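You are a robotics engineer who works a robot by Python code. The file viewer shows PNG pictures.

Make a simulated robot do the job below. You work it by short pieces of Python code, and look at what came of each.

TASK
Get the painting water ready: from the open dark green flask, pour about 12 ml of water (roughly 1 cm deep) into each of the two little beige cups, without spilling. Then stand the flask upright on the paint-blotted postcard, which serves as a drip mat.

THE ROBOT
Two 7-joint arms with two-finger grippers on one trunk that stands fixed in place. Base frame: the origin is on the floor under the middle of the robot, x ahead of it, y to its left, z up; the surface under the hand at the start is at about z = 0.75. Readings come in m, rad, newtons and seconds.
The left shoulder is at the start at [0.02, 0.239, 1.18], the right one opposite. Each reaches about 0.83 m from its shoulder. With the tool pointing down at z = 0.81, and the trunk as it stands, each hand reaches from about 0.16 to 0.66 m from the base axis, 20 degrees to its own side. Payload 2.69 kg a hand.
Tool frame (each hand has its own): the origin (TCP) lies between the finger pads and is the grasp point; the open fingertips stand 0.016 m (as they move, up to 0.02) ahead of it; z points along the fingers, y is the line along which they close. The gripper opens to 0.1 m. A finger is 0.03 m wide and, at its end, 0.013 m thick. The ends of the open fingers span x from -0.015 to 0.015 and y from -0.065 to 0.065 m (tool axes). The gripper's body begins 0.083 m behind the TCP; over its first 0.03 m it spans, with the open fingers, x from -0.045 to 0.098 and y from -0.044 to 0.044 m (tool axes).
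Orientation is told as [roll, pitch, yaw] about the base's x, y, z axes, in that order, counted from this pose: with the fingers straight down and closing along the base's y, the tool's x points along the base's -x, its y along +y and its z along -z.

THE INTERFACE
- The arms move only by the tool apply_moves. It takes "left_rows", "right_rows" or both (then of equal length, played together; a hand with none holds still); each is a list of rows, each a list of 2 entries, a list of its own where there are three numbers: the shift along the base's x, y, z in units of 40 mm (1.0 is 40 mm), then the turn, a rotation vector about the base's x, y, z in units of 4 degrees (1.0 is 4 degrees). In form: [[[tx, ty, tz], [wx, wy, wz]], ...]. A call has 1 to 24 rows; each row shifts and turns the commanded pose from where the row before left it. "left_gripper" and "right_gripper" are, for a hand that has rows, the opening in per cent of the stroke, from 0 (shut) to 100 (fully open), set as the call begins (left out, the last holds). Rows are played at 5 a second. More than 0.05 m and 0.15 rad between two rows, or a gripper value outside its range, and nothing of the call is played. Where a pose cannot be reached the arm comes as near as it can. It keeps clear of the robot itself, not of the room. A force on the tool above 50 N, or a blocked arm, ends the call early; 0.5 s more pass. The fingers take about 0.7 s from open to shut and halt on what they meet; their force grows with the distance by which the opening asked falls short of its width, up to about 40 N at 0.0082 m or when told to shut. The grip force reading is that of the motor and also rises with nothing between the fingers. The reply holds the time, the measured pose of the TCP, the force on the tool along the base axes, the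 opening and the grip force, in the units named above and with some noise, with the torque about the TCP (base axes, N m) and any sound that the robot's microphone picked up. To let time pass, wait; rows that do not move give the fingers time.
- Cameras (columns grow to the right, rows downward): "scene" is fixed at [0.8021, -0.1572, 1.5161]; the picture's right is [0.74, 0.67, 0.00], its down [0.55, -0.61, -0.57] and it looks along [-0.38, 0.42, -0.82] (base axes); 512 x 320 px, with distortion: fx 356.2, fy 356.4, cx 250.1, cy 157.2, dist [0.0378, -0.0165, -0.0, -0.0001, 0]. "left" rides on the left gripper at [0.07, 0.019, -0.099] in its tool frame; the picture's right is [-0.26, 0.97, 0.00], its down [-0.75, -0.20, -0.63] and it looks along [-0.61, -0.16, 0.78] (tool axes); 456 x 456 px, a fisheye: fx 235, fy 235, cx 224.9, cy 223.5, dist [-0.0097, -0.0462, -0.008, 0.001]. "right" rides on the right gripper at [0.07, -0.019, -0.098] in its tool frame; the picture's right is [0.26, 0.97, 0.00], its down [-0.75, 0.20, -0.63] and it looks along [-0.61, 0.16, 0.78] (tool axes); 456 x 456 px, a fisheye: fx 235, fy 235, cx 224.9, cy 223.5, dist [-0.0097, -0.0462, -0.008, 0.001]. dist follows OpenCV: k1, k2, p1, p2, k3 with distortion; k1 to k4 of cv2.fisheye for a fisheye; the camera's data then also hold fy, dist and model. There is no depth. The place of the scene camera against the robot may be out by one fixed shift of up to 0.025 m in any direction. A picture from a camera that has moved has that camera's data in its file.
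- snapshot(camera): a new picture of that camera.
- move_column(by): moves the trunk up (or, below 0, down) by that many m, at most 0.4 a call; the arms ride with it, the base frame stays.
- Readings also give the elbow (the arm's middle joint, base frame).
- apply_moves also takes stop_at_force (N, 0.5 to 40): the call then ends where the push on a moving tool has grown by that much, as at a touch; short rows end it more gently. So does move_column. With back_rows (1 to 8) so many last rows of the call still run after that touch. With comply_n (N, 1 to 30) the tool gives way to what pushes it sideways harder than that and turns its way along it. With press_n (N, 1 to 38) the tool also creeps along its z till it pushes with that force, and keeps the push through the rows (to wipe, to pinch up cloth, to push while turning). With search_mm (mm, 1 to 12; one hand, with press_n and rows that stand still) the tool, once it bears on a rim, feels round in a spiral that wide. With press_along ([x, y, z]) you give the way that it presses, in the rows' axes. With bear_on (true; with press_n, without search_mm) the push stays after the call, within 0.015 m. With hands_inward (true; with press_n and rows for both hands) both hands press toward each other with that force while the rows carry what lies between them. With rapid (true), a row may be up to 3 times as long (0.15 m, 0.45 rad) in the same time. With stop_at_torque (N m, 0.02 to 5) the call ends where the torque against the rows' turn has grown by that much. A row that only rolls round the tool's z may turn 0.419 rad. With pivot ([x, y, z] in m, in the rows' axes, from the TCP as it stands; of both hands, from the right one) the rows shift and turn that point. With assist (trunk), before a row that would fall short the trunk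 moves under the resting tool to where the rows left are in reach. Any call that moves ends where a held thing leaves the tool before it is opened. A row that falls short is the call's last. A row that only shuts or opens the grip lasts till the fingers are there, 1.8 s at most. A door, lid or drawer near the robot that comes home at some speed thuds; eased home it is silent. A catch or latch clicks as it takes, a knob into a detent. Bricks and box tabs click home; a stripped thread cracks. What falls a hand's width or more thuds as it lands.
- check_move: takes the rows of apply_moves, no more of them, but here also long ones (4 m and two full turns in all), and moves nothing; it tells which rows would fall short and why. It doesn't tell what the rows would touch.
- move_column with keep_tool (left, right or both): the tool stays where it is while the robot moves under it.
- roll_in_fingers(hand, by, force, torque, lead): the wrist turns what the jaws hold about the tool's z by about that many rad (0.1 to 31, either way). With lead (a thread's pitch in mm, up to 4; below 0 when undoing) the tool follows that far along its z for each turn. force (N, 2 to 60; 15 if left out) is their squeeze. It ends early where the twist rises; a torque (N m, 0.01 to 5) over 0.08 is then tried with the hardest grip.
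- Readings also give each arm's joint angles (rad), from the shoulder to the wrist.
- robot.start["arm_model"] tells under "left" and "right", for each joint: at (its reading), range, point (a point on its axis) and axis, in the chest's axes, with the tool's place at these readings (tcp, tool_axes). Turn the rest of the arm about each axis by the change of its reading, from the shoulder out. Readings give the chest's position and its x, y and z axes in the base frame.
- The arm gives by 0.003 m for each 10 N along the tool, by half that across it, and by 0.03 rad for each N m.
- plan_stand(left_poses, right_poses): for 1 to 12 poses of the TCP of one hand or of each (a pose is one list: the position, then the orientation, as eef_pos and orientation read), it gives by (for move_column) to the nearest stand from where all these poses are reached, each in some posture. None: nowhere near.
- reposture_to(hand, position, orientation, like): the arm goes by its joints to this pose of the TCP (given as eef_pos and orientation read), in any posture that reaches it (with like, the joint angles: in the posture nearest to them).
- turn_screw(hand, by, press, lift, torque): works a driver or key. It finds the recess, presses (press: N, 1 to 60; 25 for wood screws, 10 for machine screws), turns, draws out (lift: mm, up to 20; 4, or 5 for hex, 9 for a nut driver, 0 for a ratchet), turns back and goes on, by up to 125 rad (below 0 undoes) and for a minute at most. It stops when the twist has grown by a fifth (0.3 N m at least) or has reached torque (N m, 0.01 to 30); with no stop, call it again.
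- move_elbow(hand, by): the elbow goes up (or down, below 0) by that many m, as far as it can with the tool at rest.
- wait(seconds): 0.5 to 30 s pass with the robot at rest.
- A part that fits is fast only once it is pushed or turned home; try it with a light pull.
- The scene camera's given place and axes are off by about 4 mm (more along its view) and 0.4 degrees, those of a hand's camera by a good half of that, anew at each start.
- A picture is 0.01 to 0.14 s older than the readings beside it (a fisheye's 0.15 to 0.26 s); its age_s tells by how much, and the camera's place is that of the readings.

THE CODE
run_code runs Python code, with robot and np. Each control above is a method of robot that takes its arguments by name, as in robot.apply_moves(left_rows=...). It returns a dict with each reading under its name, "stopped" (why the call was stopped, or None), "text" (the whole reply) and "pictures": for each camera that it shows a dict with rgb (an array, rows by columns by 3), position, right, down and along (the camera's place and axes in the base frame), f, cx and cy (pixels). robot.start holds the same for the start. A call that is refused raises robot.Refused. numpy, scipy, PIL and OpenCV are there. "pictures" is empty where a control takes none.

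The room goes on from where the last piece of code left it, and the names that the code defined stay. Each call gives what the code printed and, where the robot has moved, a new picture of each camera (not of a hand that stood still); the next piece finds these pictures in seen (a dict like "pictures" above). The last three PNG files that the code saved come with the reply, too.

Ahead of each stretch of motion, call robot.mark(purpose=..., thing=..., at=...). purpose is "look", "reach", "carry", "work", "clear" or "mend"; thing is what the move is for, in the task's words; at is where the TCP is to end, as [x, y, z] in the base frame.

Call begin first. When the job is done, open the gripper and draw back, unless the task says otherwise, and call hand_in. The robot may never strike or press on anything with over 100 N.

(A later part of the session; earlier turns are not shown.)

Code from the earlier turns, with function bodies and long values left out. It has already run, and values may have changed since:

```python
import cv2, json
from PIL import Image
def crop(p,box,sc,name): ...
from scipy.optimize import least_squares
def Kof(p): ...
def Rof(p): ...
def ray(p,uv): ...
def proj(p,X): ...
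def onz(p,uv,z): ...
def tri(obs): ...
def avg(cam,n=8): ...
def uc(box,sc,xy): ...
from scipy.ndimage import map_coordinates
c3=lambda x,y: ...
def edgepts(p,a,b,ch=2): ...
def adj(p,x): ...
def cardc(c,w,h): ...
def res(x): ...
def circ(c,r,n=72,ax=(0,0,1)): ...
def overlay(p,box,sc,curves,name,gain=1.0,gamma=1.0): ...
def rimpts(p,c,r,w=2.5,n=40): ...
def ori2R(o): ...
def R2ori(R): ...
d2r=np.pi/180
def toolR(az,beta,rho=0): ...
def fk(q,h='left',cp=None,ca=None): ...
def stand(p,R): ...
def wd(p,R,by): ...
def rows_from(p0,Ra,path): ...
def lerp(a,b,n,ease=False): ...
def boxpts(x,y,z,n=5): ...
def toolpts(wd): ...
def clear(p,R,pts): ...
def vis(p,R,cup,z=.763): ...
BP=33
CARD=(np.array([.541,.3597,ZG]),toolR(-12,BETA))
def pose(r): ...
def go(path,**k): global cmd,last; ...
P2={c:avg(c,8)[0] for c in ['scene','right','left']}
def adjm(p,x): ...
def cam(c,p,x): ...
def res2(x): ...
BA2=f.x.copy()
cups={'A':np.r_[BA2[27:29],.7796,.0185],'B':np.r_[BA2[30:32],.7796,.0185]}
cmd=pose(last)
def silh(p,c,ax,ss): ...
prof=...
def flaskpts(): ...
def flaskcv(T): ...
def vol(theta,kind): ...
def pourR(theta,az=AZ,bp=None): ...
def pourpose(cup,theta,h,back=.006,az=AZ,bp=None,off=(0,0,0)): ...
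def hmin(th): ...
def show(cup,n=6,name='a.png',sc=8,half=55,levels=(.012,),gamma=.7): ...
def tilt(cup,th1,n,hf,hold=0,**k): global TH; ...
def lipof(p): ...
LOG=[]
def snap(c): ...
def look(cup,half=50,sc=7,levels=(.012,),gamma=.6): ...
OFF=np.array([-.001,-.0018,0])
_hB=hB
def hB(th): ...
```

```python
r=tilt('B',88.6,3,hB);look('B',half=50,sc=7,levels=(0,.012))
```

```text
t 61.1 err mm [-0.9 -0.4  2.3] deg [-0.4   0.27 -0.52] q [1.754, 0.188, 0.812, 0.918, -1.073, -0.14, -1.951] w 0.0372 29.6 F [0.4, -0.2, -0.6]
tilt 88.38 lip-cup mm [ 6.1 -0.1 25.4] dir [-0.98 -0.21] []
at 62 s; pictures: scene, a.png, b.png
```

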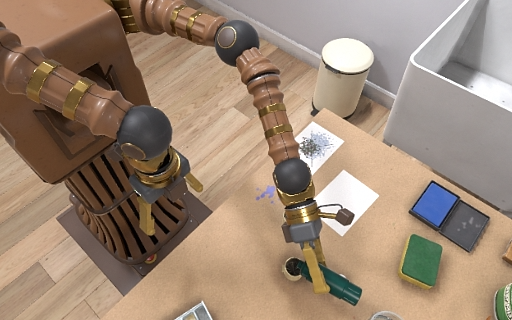

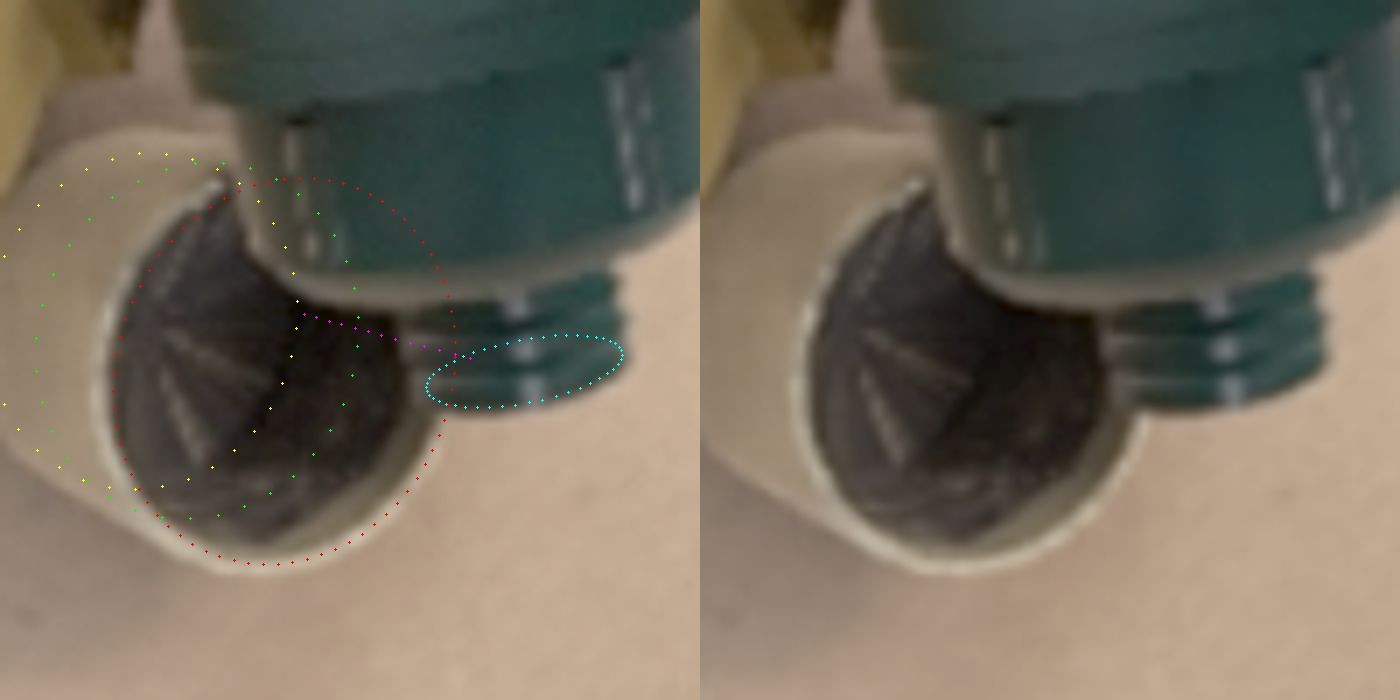

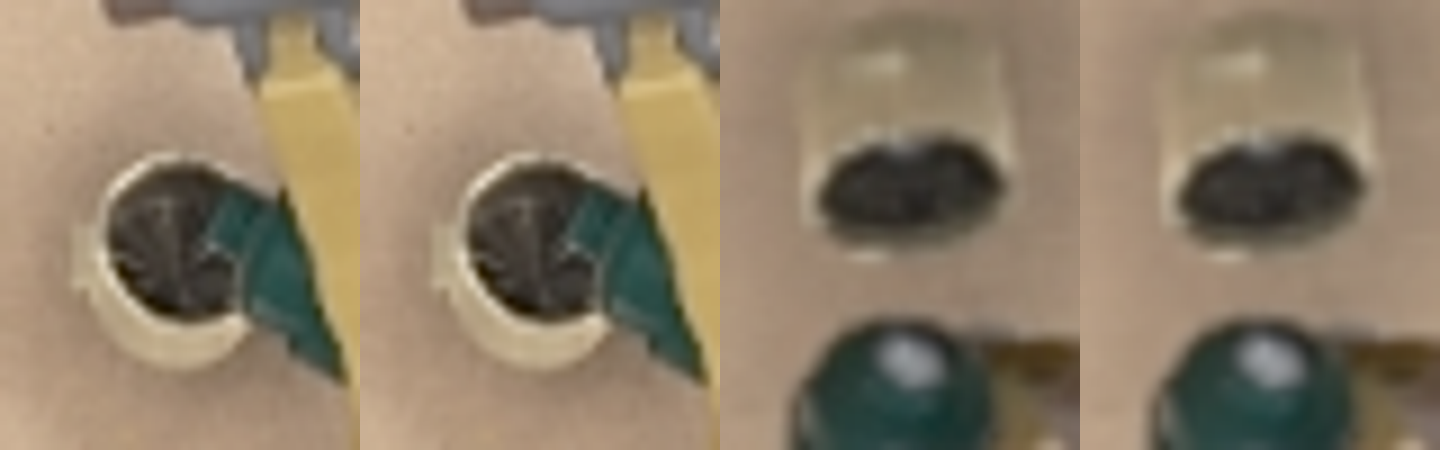

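```python
r=tilt('B',89.8,3,hB);look('B',half=50,sc=7,levels=(0,.012))
```

```text
t 62.6 err mm [-1.7 -1.5  2.8] deg [ 0.14  0.3  -0.27] q [1.756, 0.182, 0.81, 0.913, -1.089, -0.15, -1.972] w 0.0372 30.0 F [0.6, 0.5, -0.7]
tilt 89.62 lip-cup mm [ 6.8  0.4 26.4] dir [-0.98 -0.2 ] []
at 73 s; pictures: scene, a.png, b.png
```

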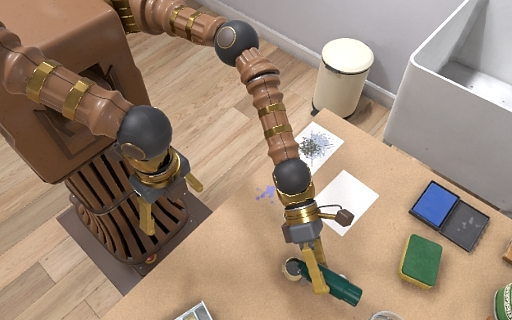

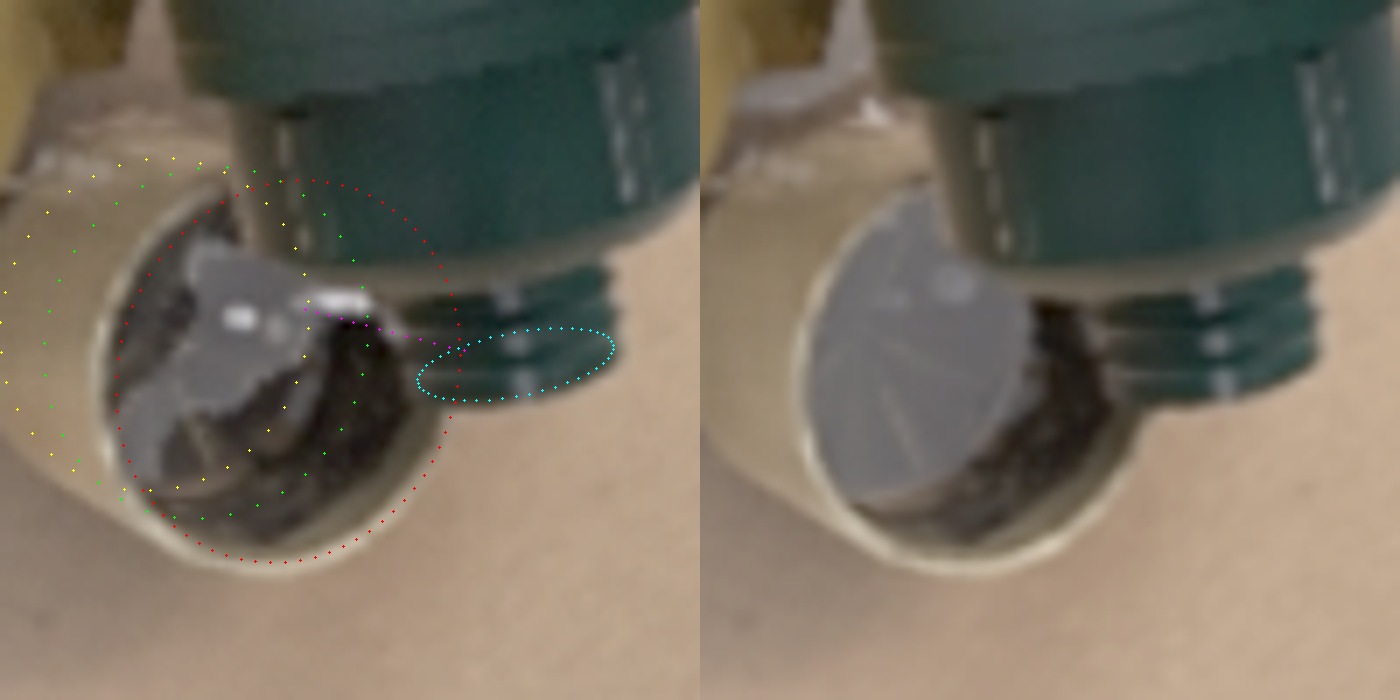

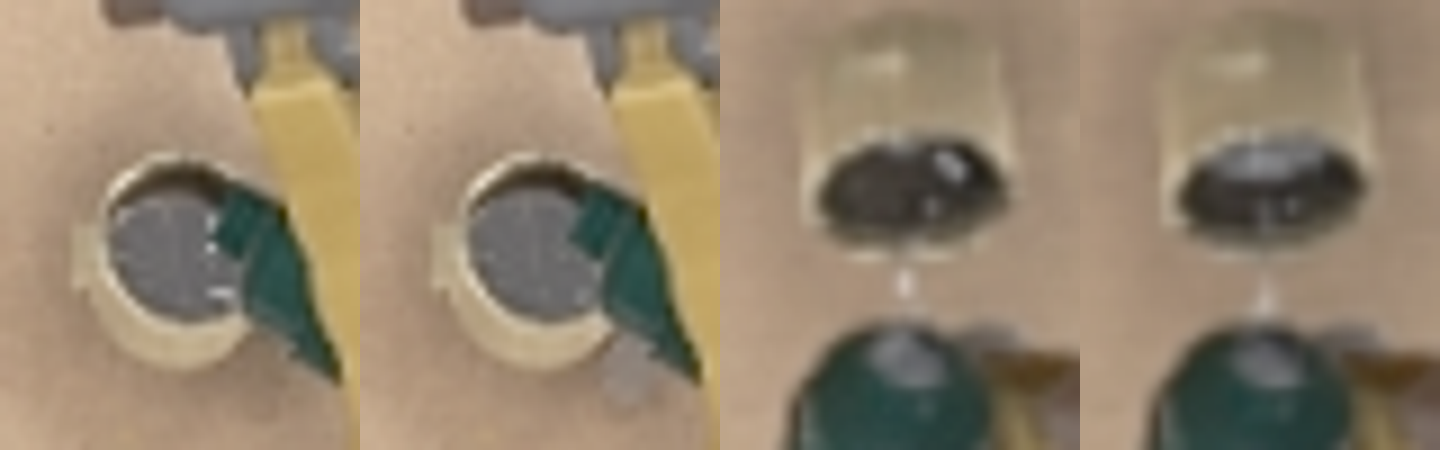

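```python
path=[pourpose('B',t,.022,back=bk,off=OFF) for t,bk in [(88,.002),(86,0.),(85,0.)]]
r=go(path);TH=85
pre=dict(seen)
look('B',half=60,sc=7,levels=(0,.012))
L=LOG[-1]
Image.fromarray(np.hstack([overlay(L['ps'],(275,245,335,300),12,[],None),overlay(pre['scene'],(275,245,335,300),12,[],None)])).save('c.png')
```

```text
t 76.7 err mm [-0.2  0.3  1.9] deg [-0.15  0.21 -0.74] q [1.784, 0.183, 0.737, 0.965, -1.03, -0.094, -1.827] w 0.0372 29.6 F [-0.6, -0.5, -0.4]
tilt 84.73 lip-cup mm [-0.1 -0.5 24.9] dir [-0.96 -0.26] []
at 77 s; pictures: scene, left, a.png, b.png, c.png
```

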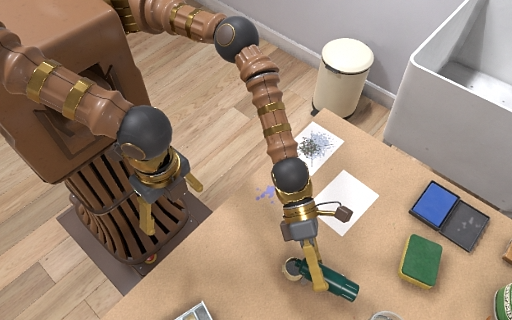

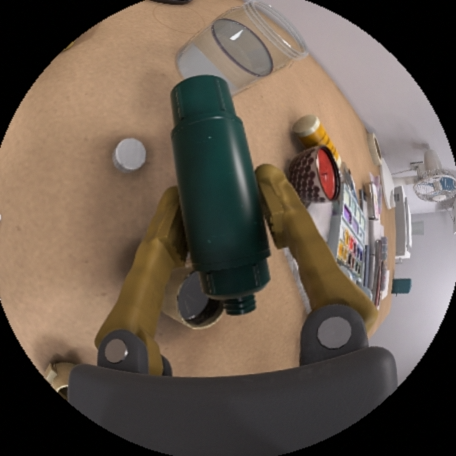

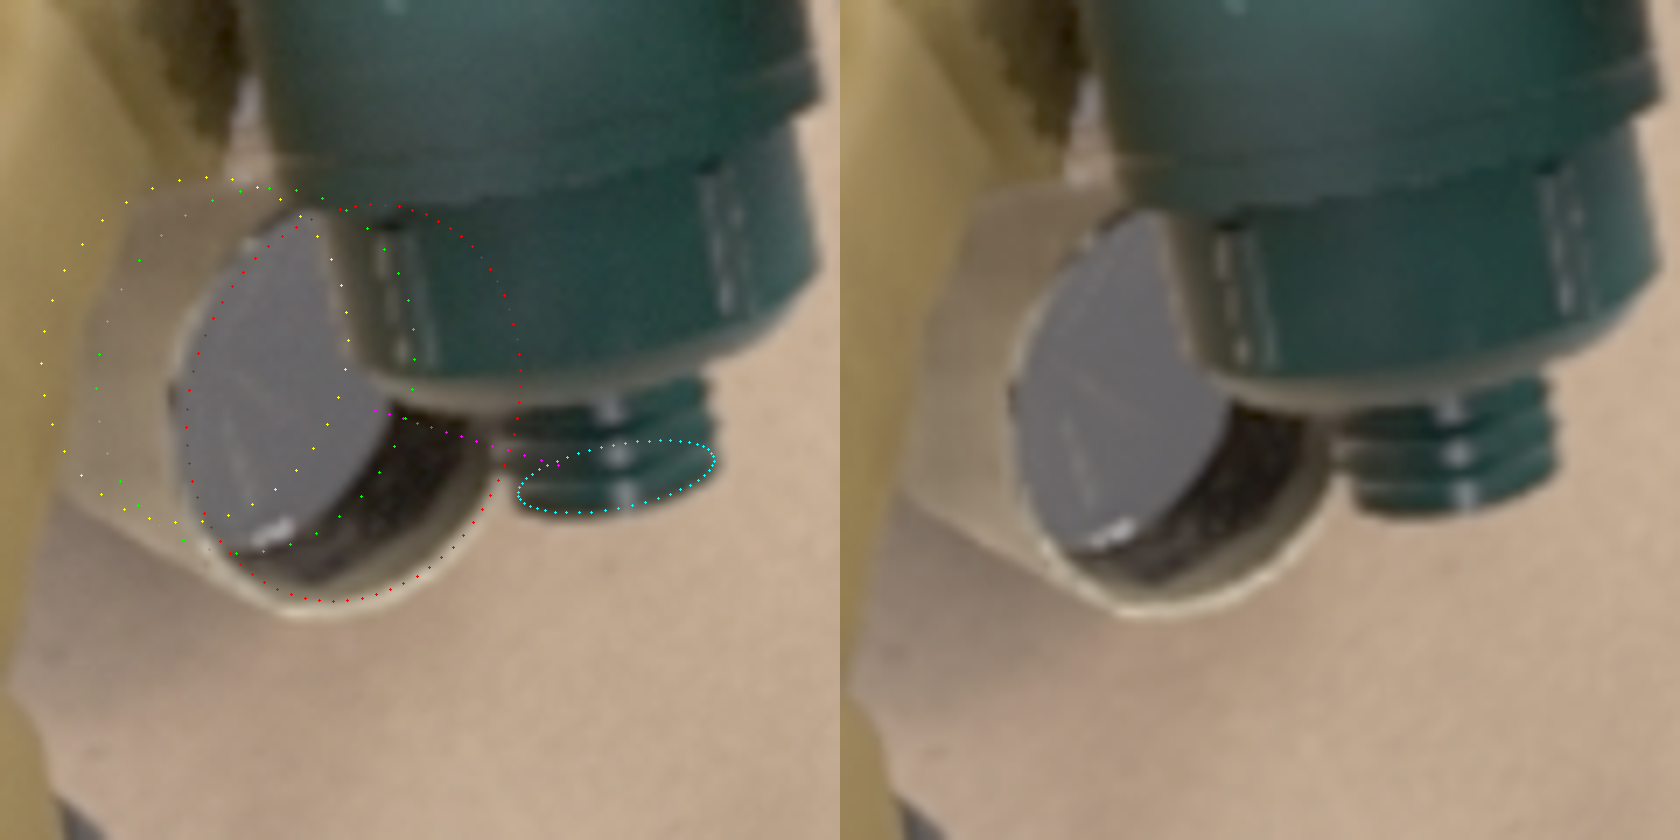

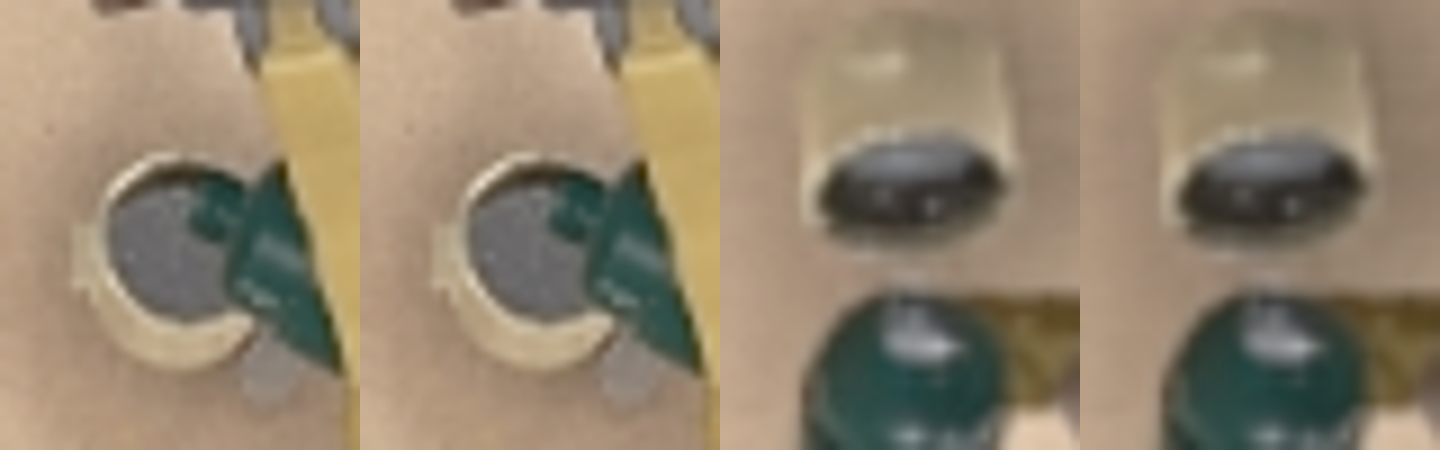

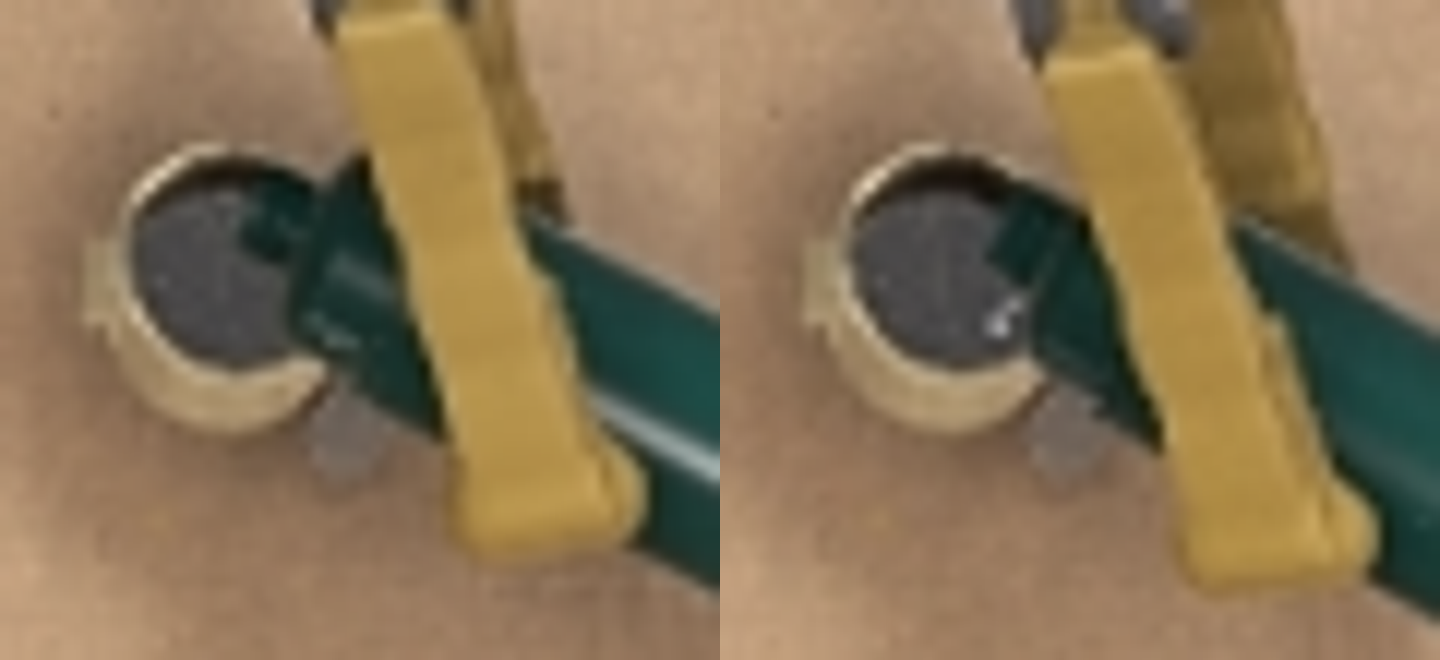

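```python
def circxy(c,r,angs): return np.array(c)[:3]+r*np.stack([np.cos(angs),np.sin(angs),0*angs],1)
def occluded(p,X,mg=.002):
    m,a,_=lipof(p);L=X+np.linspace(0,1,200)[:,None]*(p['position']-X);d=L-m;s=-d@a;rr=np.linalg.norm(d+np.outer(s,a),axis=1)
    return np.any((s>-mg)&(s<.125)&(rr<np.interp(s+mg,*zip(*prof))+mg))
def fitrim(p,cup,r=None):
    x=cups[cup].copy();g=p['rgb'].astype(float).mean(2)**.5
    for it,wd_ in enumerate((.003,.002,.0012)):
        P=[]
        for an in np.linspace(0,2*np.pi,72,endpoint=False):
            e=np.array([np.cos(an),np.sin(an),0])
            if occluded(p,x[:3]+e*x[3],.003): continue
            s=x[3]+np.linspace(-wd_,wd_,61);q=proj(p,x[:3]+s[:,None]*e);v=map_coordinates(g,[q[:,1],q[:,0]],order=3)
            P.append(x[:2]+e[:2]*s[np.argmax(np.gradient(v))])
        P=np.array(P);f=least_squares(lambda y:(np.linalg.norm(P-y[:2],axis=1)-(r or y[2]))*3000,x[[0,1,3]],loss='cauchy');x[[0,1,3]]=f.x
    return x,np.median(abs(f.fun))/3
def unwrap(p,x,r,span=70):
    v=x[:2]-p['position'][:2];a0=np.arctan2(v[1],v[0]);an=a0+np.arange(-span,span+1,1)*d2r;zs=np.arange(.783,.745,-.0001)
    out=np.zeros((len(zs),len(an),3))
    for i,z in enumerate(zs):
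        q=proj(p,circxy([x[0],x[1],z],r,an))
        for ch in range(3): out[i,:,ch]=map_coordinates(p['rgb'][:,:,ch].astype(float),[q[:,1],q[:,0]],order=1)
    return out,zs,an
def unwrap_im(p,x,r):
    o,zs,an=unwrap(p,x,r);im=cv2.resize(((o/255)**.5*255).astype(np.uint8),None,fx=4,fy=2)
    for mm in range(-4,33,2):
        y=int(round((.783-.75-mm/1000)/.0001*2));im[y,::8]=(255,0,0);cv2.putText(im,str(mm),(2,y+4),0,.45,(255,255,0))
    return im
ims=[]
for L in (LOG[-4],LOG[-2],LOG[-1]):
    x,e=fitrim(L['p'],'B');m,a,lip=lipof(L['p']);print(round(L['th'],1),x.round(4),round(e,2),'lip rel',((lip-x[:3])*1000).round(1))
    ims.append(unwrap_im(L['p'],x,x[3]))
Image.fromarray(np.hstack(ims)).save('a.png')
ps=LOG[-1]['ps']
print('puddle',(onz(ps,uc((275,245),12,(345,435)),.751)-cups['B'][:3])*1000,'landing',(onz(ps,uc((275,245),12,(1000-720,322)),.762)-cups['B'][:3])*1000)
L=LOG[-2]
Image.fromarray(np.hstack([overlay(q,(150,240,250,340),6,[],None,gamma=.6) for q in (LOG[-3]['p'],L['p0'],L['p'])])).save('b.png')
print([ (k,L[k]['age_s']) for k in ('p0','r0','s0')])
```

```text
86.8 [0.7053 0.0692 0.7796 0.0184] 0.1 lip rel [ 5.8 -0.3 25.7]
89.6 [0.7055 0.0689 0.7796 0.0184] 0.1 lip rel [ 6.4 -0.8 26.4]
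84.7 [0.7051 0.0687 0.7796 0.0185] 0.09 lip rel [-0.1 -1.4 24.9]
puddle [ 29.31351614  -2.01321923 -28.6       ] landing [ 10.23391885   2.43070594 -17.6       ]
[('p0', 0.194), ('r0', 0.198), ('s0', 0.102)]
at 77 s; pictures: a.png, b.png
```

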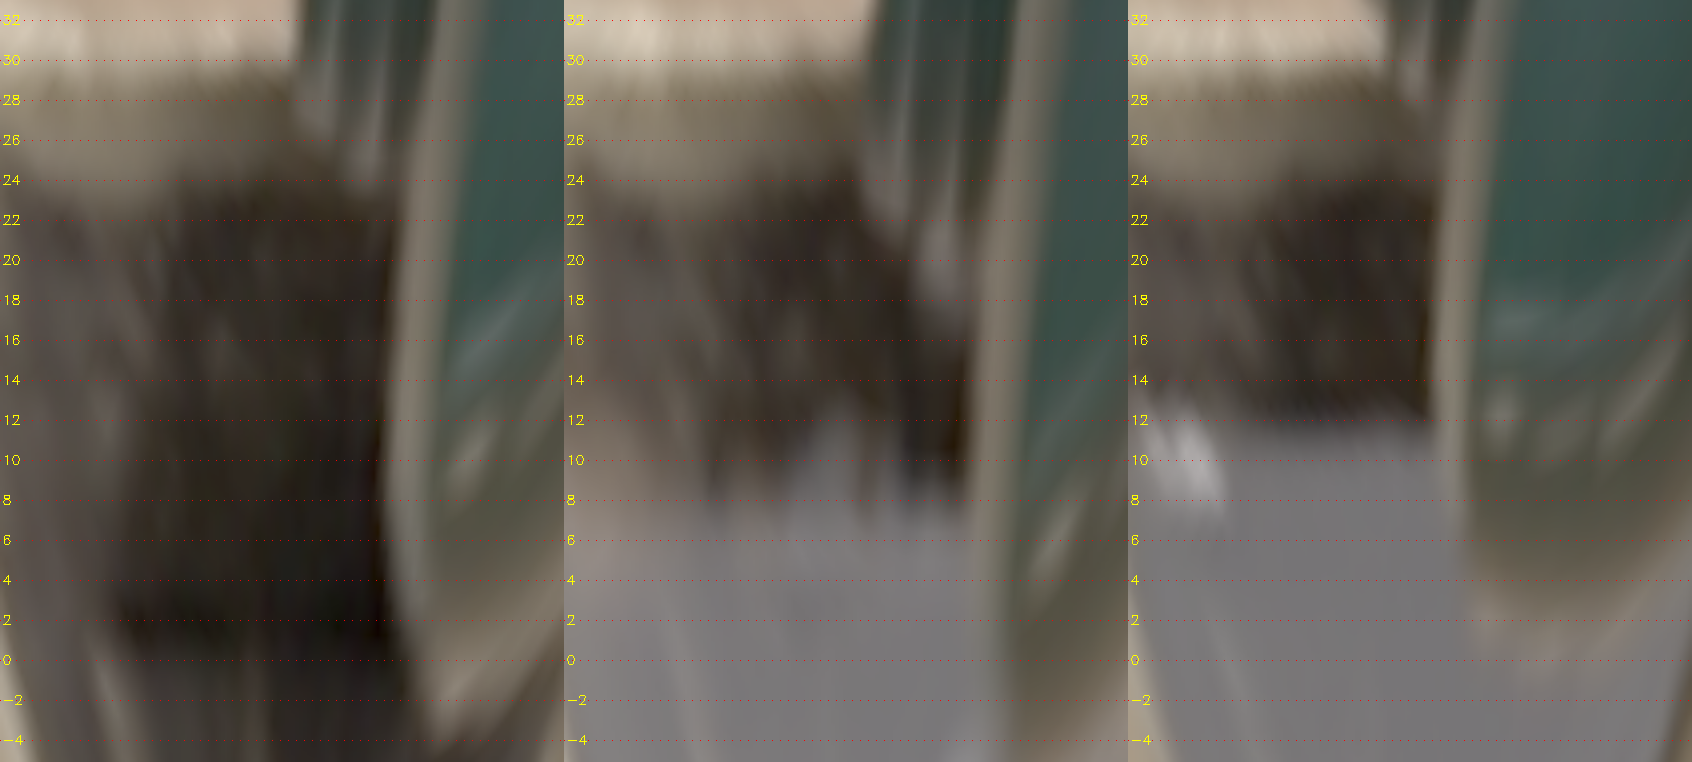

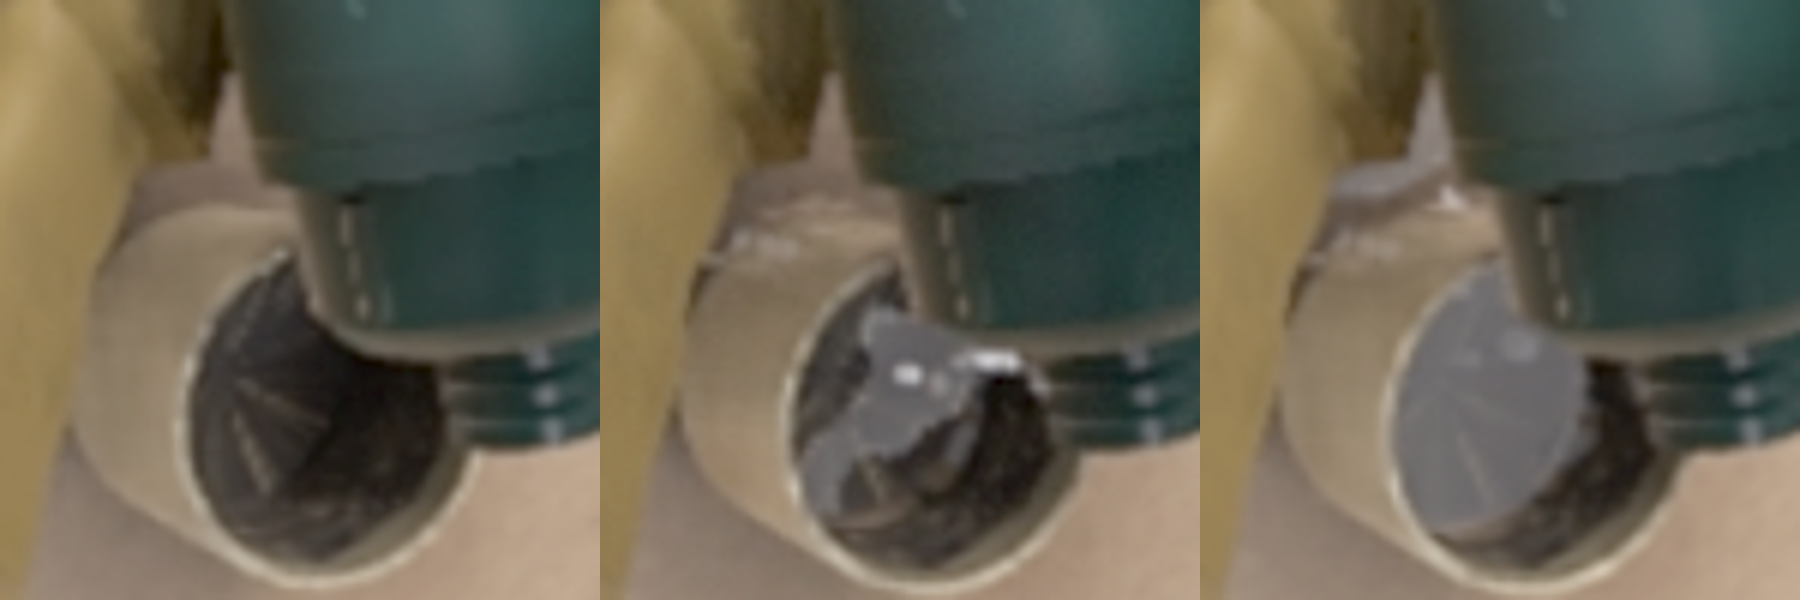

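```python
pcur=LOG[-1]['p'];Tcur=cmd
cam_t=Tcur[1].T@(pcur['position']-Tcur[0]);camR_t=Tcur[1].T@Rof(pcur)
def fakecam(T):
    q=dict(pcur);q['position']=T[0]+T[1]@cam_t;R=T[1]@camR_t
    q['right'],q['down'],q['along']=R.T;return q
ims=[]
for bp in (33,27,22,17):
    T=pourpose('A',92.5,.018,back=-.005,bp=bp,off=OFF);q=fakecam(T);c=cups['A'];m,a,lip=lipof(q)
    print(bp,clear(*T,toolpts(.038)),clear(*T,flaskpts()),a.round(2))
    ims.append(overlay(q,(160,250,270,360),4,[circ(c[:3],c[3]),lip-np.outer(np.arange(0,.04,.002),[0,0,1]),circ([c[0],c[1],.751],c[3],36),circ([c[0],c[1],.762],c[3],72)],None))
Image.fromarray(np.hstack(ims)).save('a.png')
# cup A floor from the earlier close view
q=cam('left',P2['left'],BA2);x=cups['A'].copy()
_o=occluded;occluded=lambda *a,**k:False
x,e=fitrim(q,'A');occluded=_o;print(x,e)
Image.fromarray(unwrap_im(q,x,x[3])).save('b.png')
```

```text
33 {'table': 16, 'A': 13, 'B': 47, 'cap': 102} {'table': 34, 'A': 5, 'B': 59, 'cap': 60} [-0.99 -0.14 -0.04]
27 {'table': 15, 'A': 11, 'B': 55, 'cap': 105} {'table': 34, 'A': 5, 'B': 63, 'cap': 66} [-0.97 -0.22 -0.04]
22 {'table': 15, 'A': 9, 'B': 60, 'cap': 106} {'table': 34, 'A': 5, 'B': 66, 'cap': 70} [-0.96 -0.27 -0.04]
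17 {'table': 15, 'A': 6, 'B': 64, 'cap': 106} {'table': 34, 'A': 5, 'B': 67, 'cap': 73} [-0.95 -0.3  -0.04]
[0.63112121 0.15410377 0.7796     0.01852493] 0.07895325399988502
at 77 s; pictures: a.png, b.png
```

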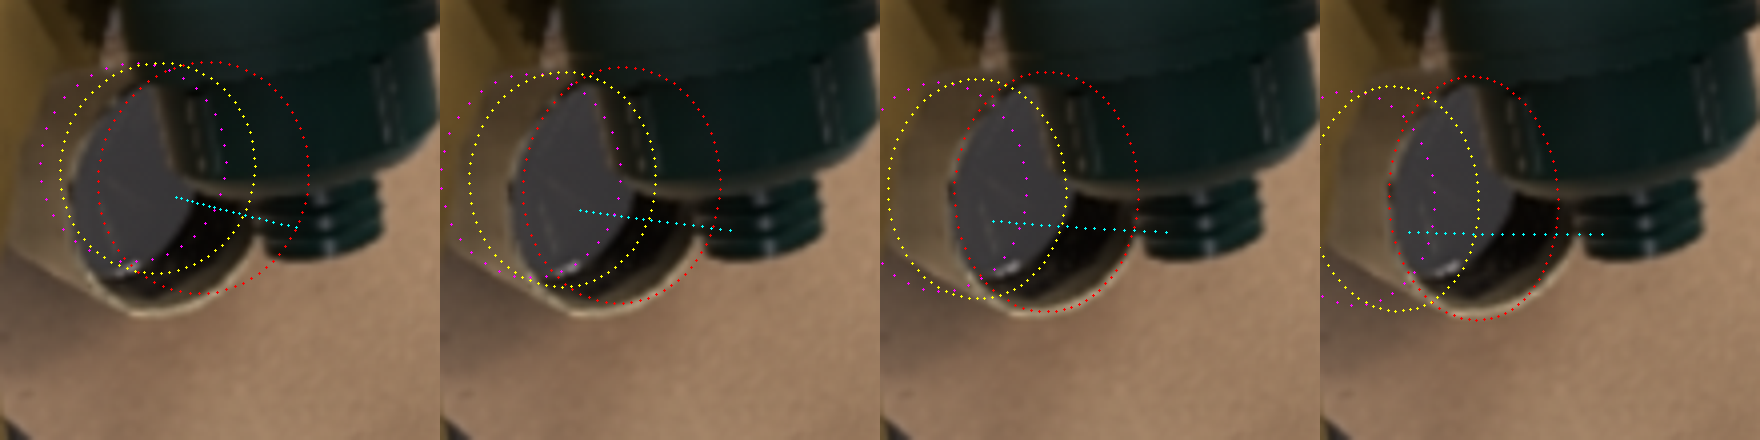

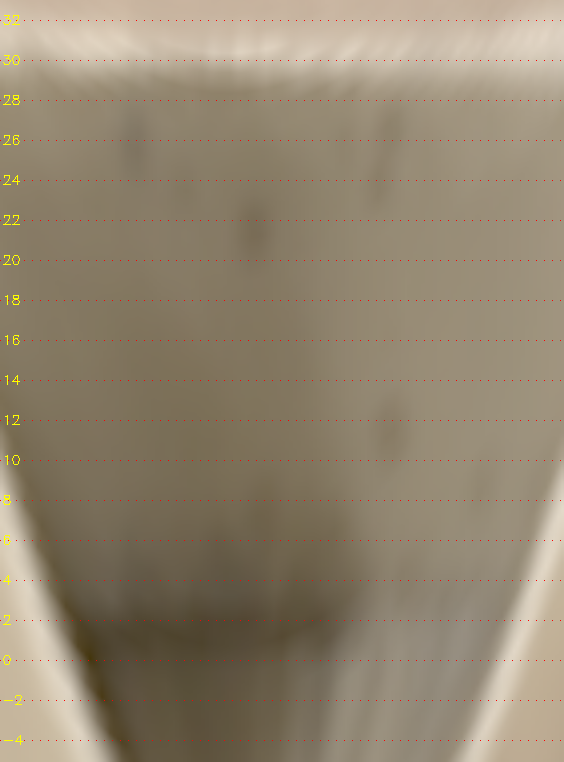

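```python
sm=lambda t:(lambda u:u*u*(3-2*u))(np.clip(t,0,1))
BPA=25;OFFA=np.array([-.001,-.0008,0])
path=[]
for i in range(1,25):
    u=sm((i-4)/14);up=sm(i/7);dn=sm((i-15)/9)
    th=85-12*up+11*dn;h=.022+.021*up-.022*dn
    off=OFF+(OFFA-OFF)*u+(cups['A'][:3]-cups['B'][:3])*u
    path.append(pourpose('B',th,h,back=-.006*sm(i/4)+.001*u,bp=BP+(BPA-BP)*u,off=off))
cl=[{k:min(clear(*T,toolpts(.038))[k],clear(*T,flaskpts())[k]) for k in('table','A','B','cap')} for T in path]
print([min(c.values()) for c in cl])
c=robot.check_move(left_rows=rows_from(*cmd,path))['text'];print(c)
def hA(th): return max(hmin(th)+np.interp(th,[70,84],[.005,.001]),.018)
ext=path[2::3]+[pourpose('A',t,hA(t),back=-.005,bp=BPA,off=OFFA) for t in (90,96,85,75,60)]+[pourpose('A',40,.105,bp=32),(CARD[0]+[0.05,-.08,.05],toolR(-20,40,20)),(CARD[0]+[0,0,.03],CARD[1]),CARD]
c2=robot.check_move(left_rows=rows_from(*cmd,ext))['text'];print(c2)
if 'every row' in c and 'every row' in c2 and min(min(c.values()) for c in cl)>=5:
    robot.mark(purpose='carry',thing='dark green flask to the second little beige cup',at=[float(v) for v in path[-1][0]])
    r=go(path);TH=84;look('A',half=55,sc=7,levels=(0,.011))
    L=LOG[-1];x,e=fitrim(L['p'],'A',.0185);m,a,lip=lipof(L['p']);print(x.round(4),round(e,2),'lip rel',((lip-x[:3])*1000).round(1))
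    u=proj(L['p'],cups['B'][:3]+[.02,0,-.02])[0].astype(int)
    Image.fromarray(np.hstack([overlay(L['ps'],(275,245,335,305),12,[],None),overlay(L['p'],(u[0]-45,u[1]-45,u[0]+45,u[1]+45),8,[],None)])).save('c.png')
```

```text
[7, 9, 8, 7, 6, 5, 6, 9, 12, 18, 15, 14, 13, 11, 9, 8, 7, 5, 3, 4, 5, 6, 5, 4]
every row is in reach
every row is in reach
at 77 s; pictures: scene
```

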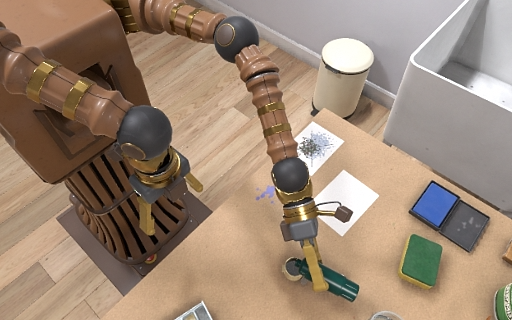

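```python
BPA=27
path=[]
for i in range(1,25):
    u=sm((i-4)/14);up=sm(i/7)
    th=85-11*up+12*sm((i-14)/10);h=.022+.03*up-.029*sm((i-16)/8)
    off=OFF+(OFFA-OFF)*u+(cups['A'][:3]-cups['B'][:3])*u
    path.append(pourpose('B',th,h,back=-.005*sm(i/4),bp=BP+(BPA-BP)*u,off=off))
for T in path: print(clear(*T,toolpts(.038)),clear(*T,flaskpts()))
for th,h in [(88,.021),(90,.019),(92,.018),(94,.018)]:
    T=pourpose('A',th,h,back=-.005,bp=BPA,off=OFFA);print(th,clear(*T,toolpts(.038)),clear(*T,flaskpts()))
```

```text
{'table': 13, 'A': 37, 'B': 13, 'cap': 24} {'table': 29, 'A': 88, 'B': 7, 'cap': 24}
{'table': 16, 'A': 40, 'B': 11, 'cap': 27} {'table': 30, 'A': 88, 'B': 11, 'cap': 25}
{'table': 20, 'A': 43, 'B': 11, 'cap': 31} {'table': 31, 'A': 88, 'B': 15, 'cap': 27}
{'table': 25, 'A': 48, 'B': 10, 'cap': 35} {'table': 33, 'A': 89, 'B': 20, 'cap': 27}
{'table': 29, 'A': 50, 'B': 11, 'cap': 39} {'table': 34, 'A': 90, 'B': 24, 'cap': 27}
{'table': 33, 'A': 50, 'B': 12, 'cap': 43} {'table': 35, 'A': 87, 'B': 27, 'cap': 28}
{'table': 34, 'A': 47, 'B': 11, 'cap': 46} {'table': 35, 'A': 82, 'B': 28, 'cap': 28}
{'table': 34, 'A': 42, 'B': 12, 'cap': 51} {'table': 35, 'A': 74, 'B': 28, 'cap': 28}
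{'table': 34, 'A': 35, 'B': 15, 'cap': 57} {'table': 35, 'A': 66, 'B': 30, 'cap': 29}
{'table': 34, 'A': 29, 'B': 21, 'cap': 64} {'table': 35, 'A': 57, 'B': 33, 'cap': 32}
{'table': 34, 'A': 25, 'B': 29, 'cap': 73} {'table': 35, 'A': 48, 'B': 39, 'cap': 38}
{'table': 34, 'A': 24, 'B': 38, 'cap': 82} {'table': 35, 'A': 41, 'B': 46, 'cap': 45}
{'table': 34, 'A': 24, 'B': 47, 'cap': 91} {'table': 35, 'A': 36, 'B': 53, 'cap': 54}
{'table': 34, 'A': 20, 'B': 56, 'cap': 99} {'table': 35, 'A': 32, 'B': 61, 'cap': 62}
{'table': 35, 'A': 17, 'B': 64, 'cap': 107} {'table': 36, 'A': 31, 'B': 68, 'cap': 70}
{'table': 35, 'A': 16, 'B': 70, 'cap': 113} {'table': 38, 'A': 30, 'B': 74, 'cap': 76}
{'table': 35, 'A': 15, 'B': 75, 'cap': 117} {'table': 39, 'A': 29, 'B': 77, 'cap': 80}
{'table': 33, 'A': 14, 'B': 76, 'cap': 117} {'table': 40, 'A': 27, 'B': 77, 'cap': 80}
{'table': 29, 'A': 12, 'B': 74, 'cap': 115} {'table': 39, 'A': 23, 'B': 75, 'cap': 78}
{'table': 25, 'A': 11, 'B': 70, 'cap': 113} {'table': 37, 'A': 19, 'B': 73, 'cap': 76}
{'table': 21, 'A': 9, 'B': 67, 'cap': 111} {'table': 35, 'A': 15, 'B': 71, 'cap': 73}
{'table': 17, 'A': 8, 'B': 64, 'cap': 109} {'table': 33, 'A': 11, 'B': 69, 'cap': 71}
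{'table': 15, 'A': 8, 'B': 62, 'cap': 107} {'table': 32, 'A': 8, 'B': 68, 'cap': 69}
{'table': 14, 'A': 8, 'B': 61, 'cap': 107} {'table': 31, 'A': 7, 'B': 68, 'cap': 69}
88 {'table': 14, 'A': 9, 'B': 59, 'cap': 106} {'table': 32, 'A': 6, 'B': 66, 'cap': 68}
90 {'table': 13, 'A': 10, 'B': 57, 'cap': 106} {'table': 34, 'A': 5, 'B': 65, 'cap': 67}
92 {'table': 14, 'A': 11, 'B': 56, 'cap': 106} {'table': 34, 'A': 5, 'B': 64, 'cap': 66}
94 {'table': 16, 'A': 12, 'B': 55, 'cap': 106} {'table': 35, 'A': 6, 'B': 63, 'cap': 67}
at 77 s; pictures: none, as the robot has not moved
```

```python
c=robot.check_move(left_rows=rows_from(*cmd,path))['text'];print(c)
assert 'every row' in c
robot.mark(purpose='carry',thing='dark green flask to the second little beige cup',at=[float(v) for v in path[-1][0]])
r=go(path);TH=86
p=snap('left');s=snap('scene')
x,e=fitrim(p,'A',.0185);m,a,lip=lipof(p);print(x.round(4),round(e,2),'lip rel',((lip-x[:3])*1000).round(1),'tilt',np.arccos(a[2])/d2r,a)
PA0=p;XA=x
overlay(p,(150,240,270,350),8,[circ(x[:3],.0185),lip-np.outer(np.arange(0,lip[2]-.78,.002),[0,0,1]),circ([x[0],x[1],.751],.0185,36),circ([x[0],x[1],.762],.0185,36)],'a.png',gamma=.7)
u=proj(p,cups['B'][:3]+[.02,0,-.02])[0].astype(int)
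Image.fromarray(np.hstack([overlay(s,(275,245,335,305),12,[],None),overlay(p,(u[0]-45,u[1]-45,u[0]+45,u[1]+45),8,[],None)])).save('c.png')
```

```text
every row is in reach
t 82.7 err mm [-1.4 -1.2  1. ] deg [ 0.09 -0.2   0.21] q [2.093, 0.262, 0.253, 1.552, -0.754, 0.469, -1.801] w 0.0372 29.4 F [-0.9, -0.2, -0.9]
[0.6316 0.1534 0.7796 0.0185] 0.09 lip rel [-5.9 -1.5 26.1] tilt 86.35273581781836 [-0.94720177 -0.31426437  0.06361379]
at 83 s; pictures: scene, left, a.png, c.png
```

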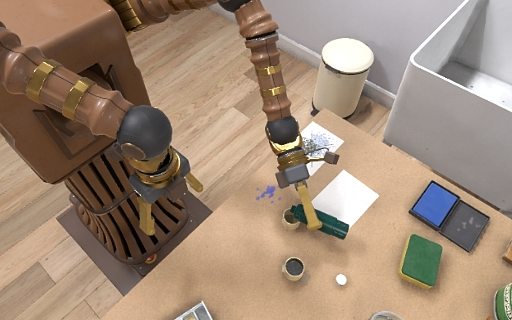

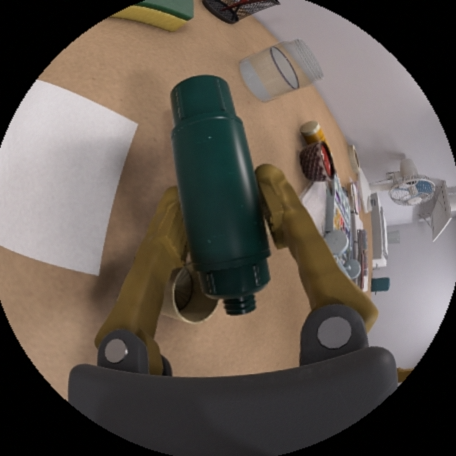

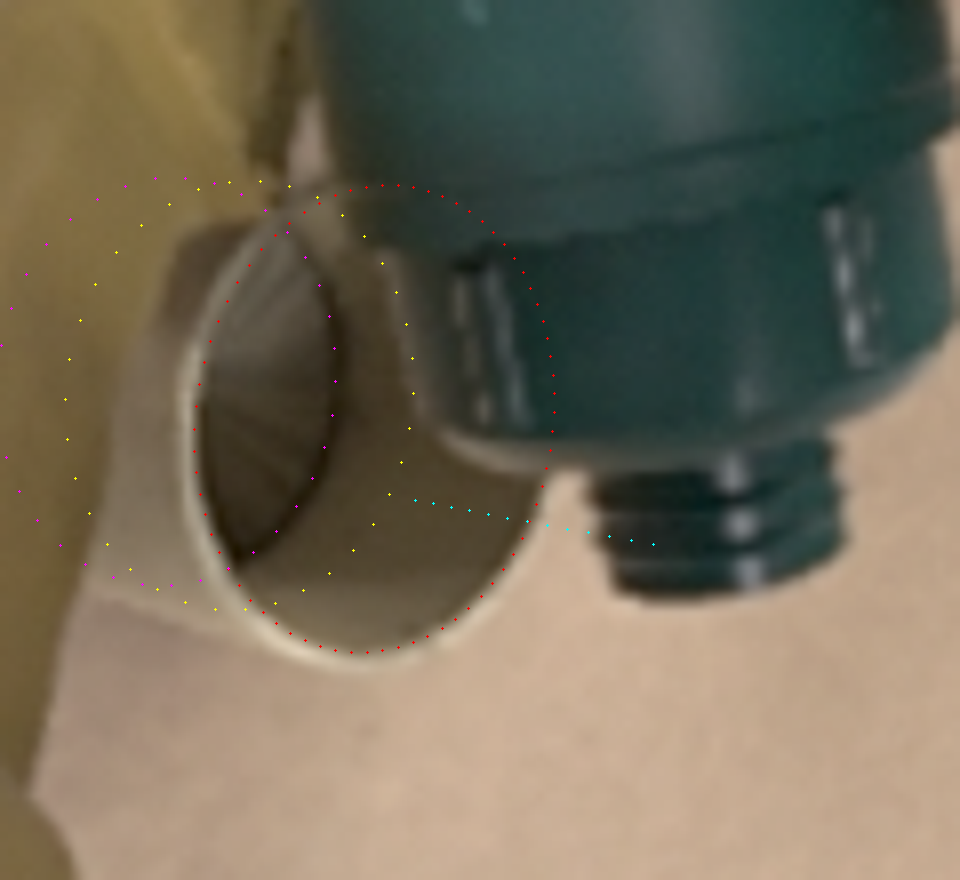

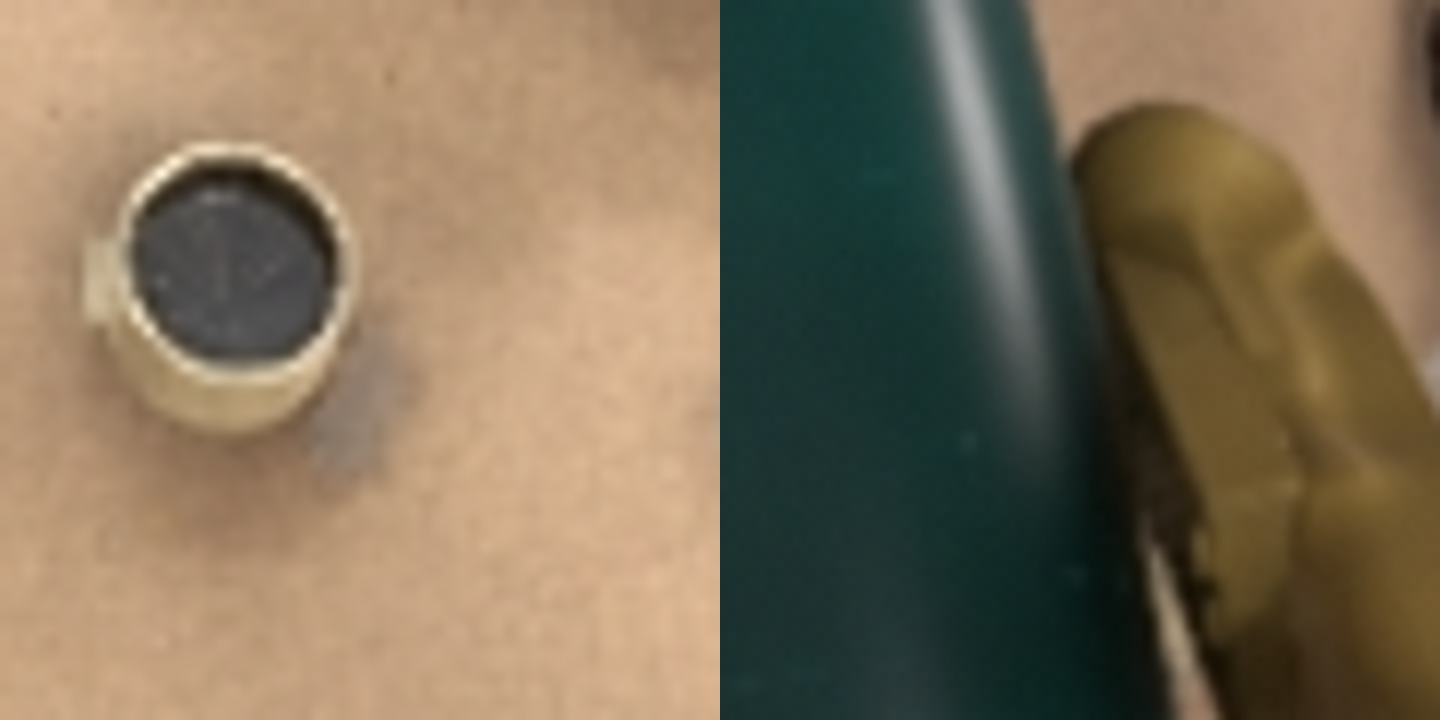

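```python
def hA(th): return float(np.interp(th,[86,90,92],[.023,.018,.017]))
KA=dict(back=-.005,bp=BPA);OFF=OFFA.copy()
robot.mark(purpose='work',thing='pour water from the flask into the second little beige cup',at=[float(v) for v in pourpose('A',92,hA(92),off=OFF,**KA)[0]])
r=tilt('A',90.5,6,hA,**KA)
sq=[snap('left'),snap('left'),snap('left')];s=snap('scene')
Image.fromarray(np.hstack([overlay(q,(160,245,260,345),6,[],None,gamma=.7) for q in sq])).save('a.png')
overlay(s,(270,195,330,245),12,[],'b.png')
m,a,lip=lipof(sq[-1]);print('lip rel',((lip-XA[:3])*1000).round(1),'tilt',np.arccos(a[2])/d2r)
```

```text
t 84.5 err mm [-1.2  1.3  3.2] deg [-0.01 -0.02  0.02] q [2.096, 0.227, 0.218, 1.545, -0.778, 0.492, -1.862] w 0.0372 29.5 F [0.3, -0.4, -1.2]
lip rel [-5.2 -0.9 20.1] tilt 90.55512479771038
at 87 s; pictures: scene, left, a.png, b.png
```

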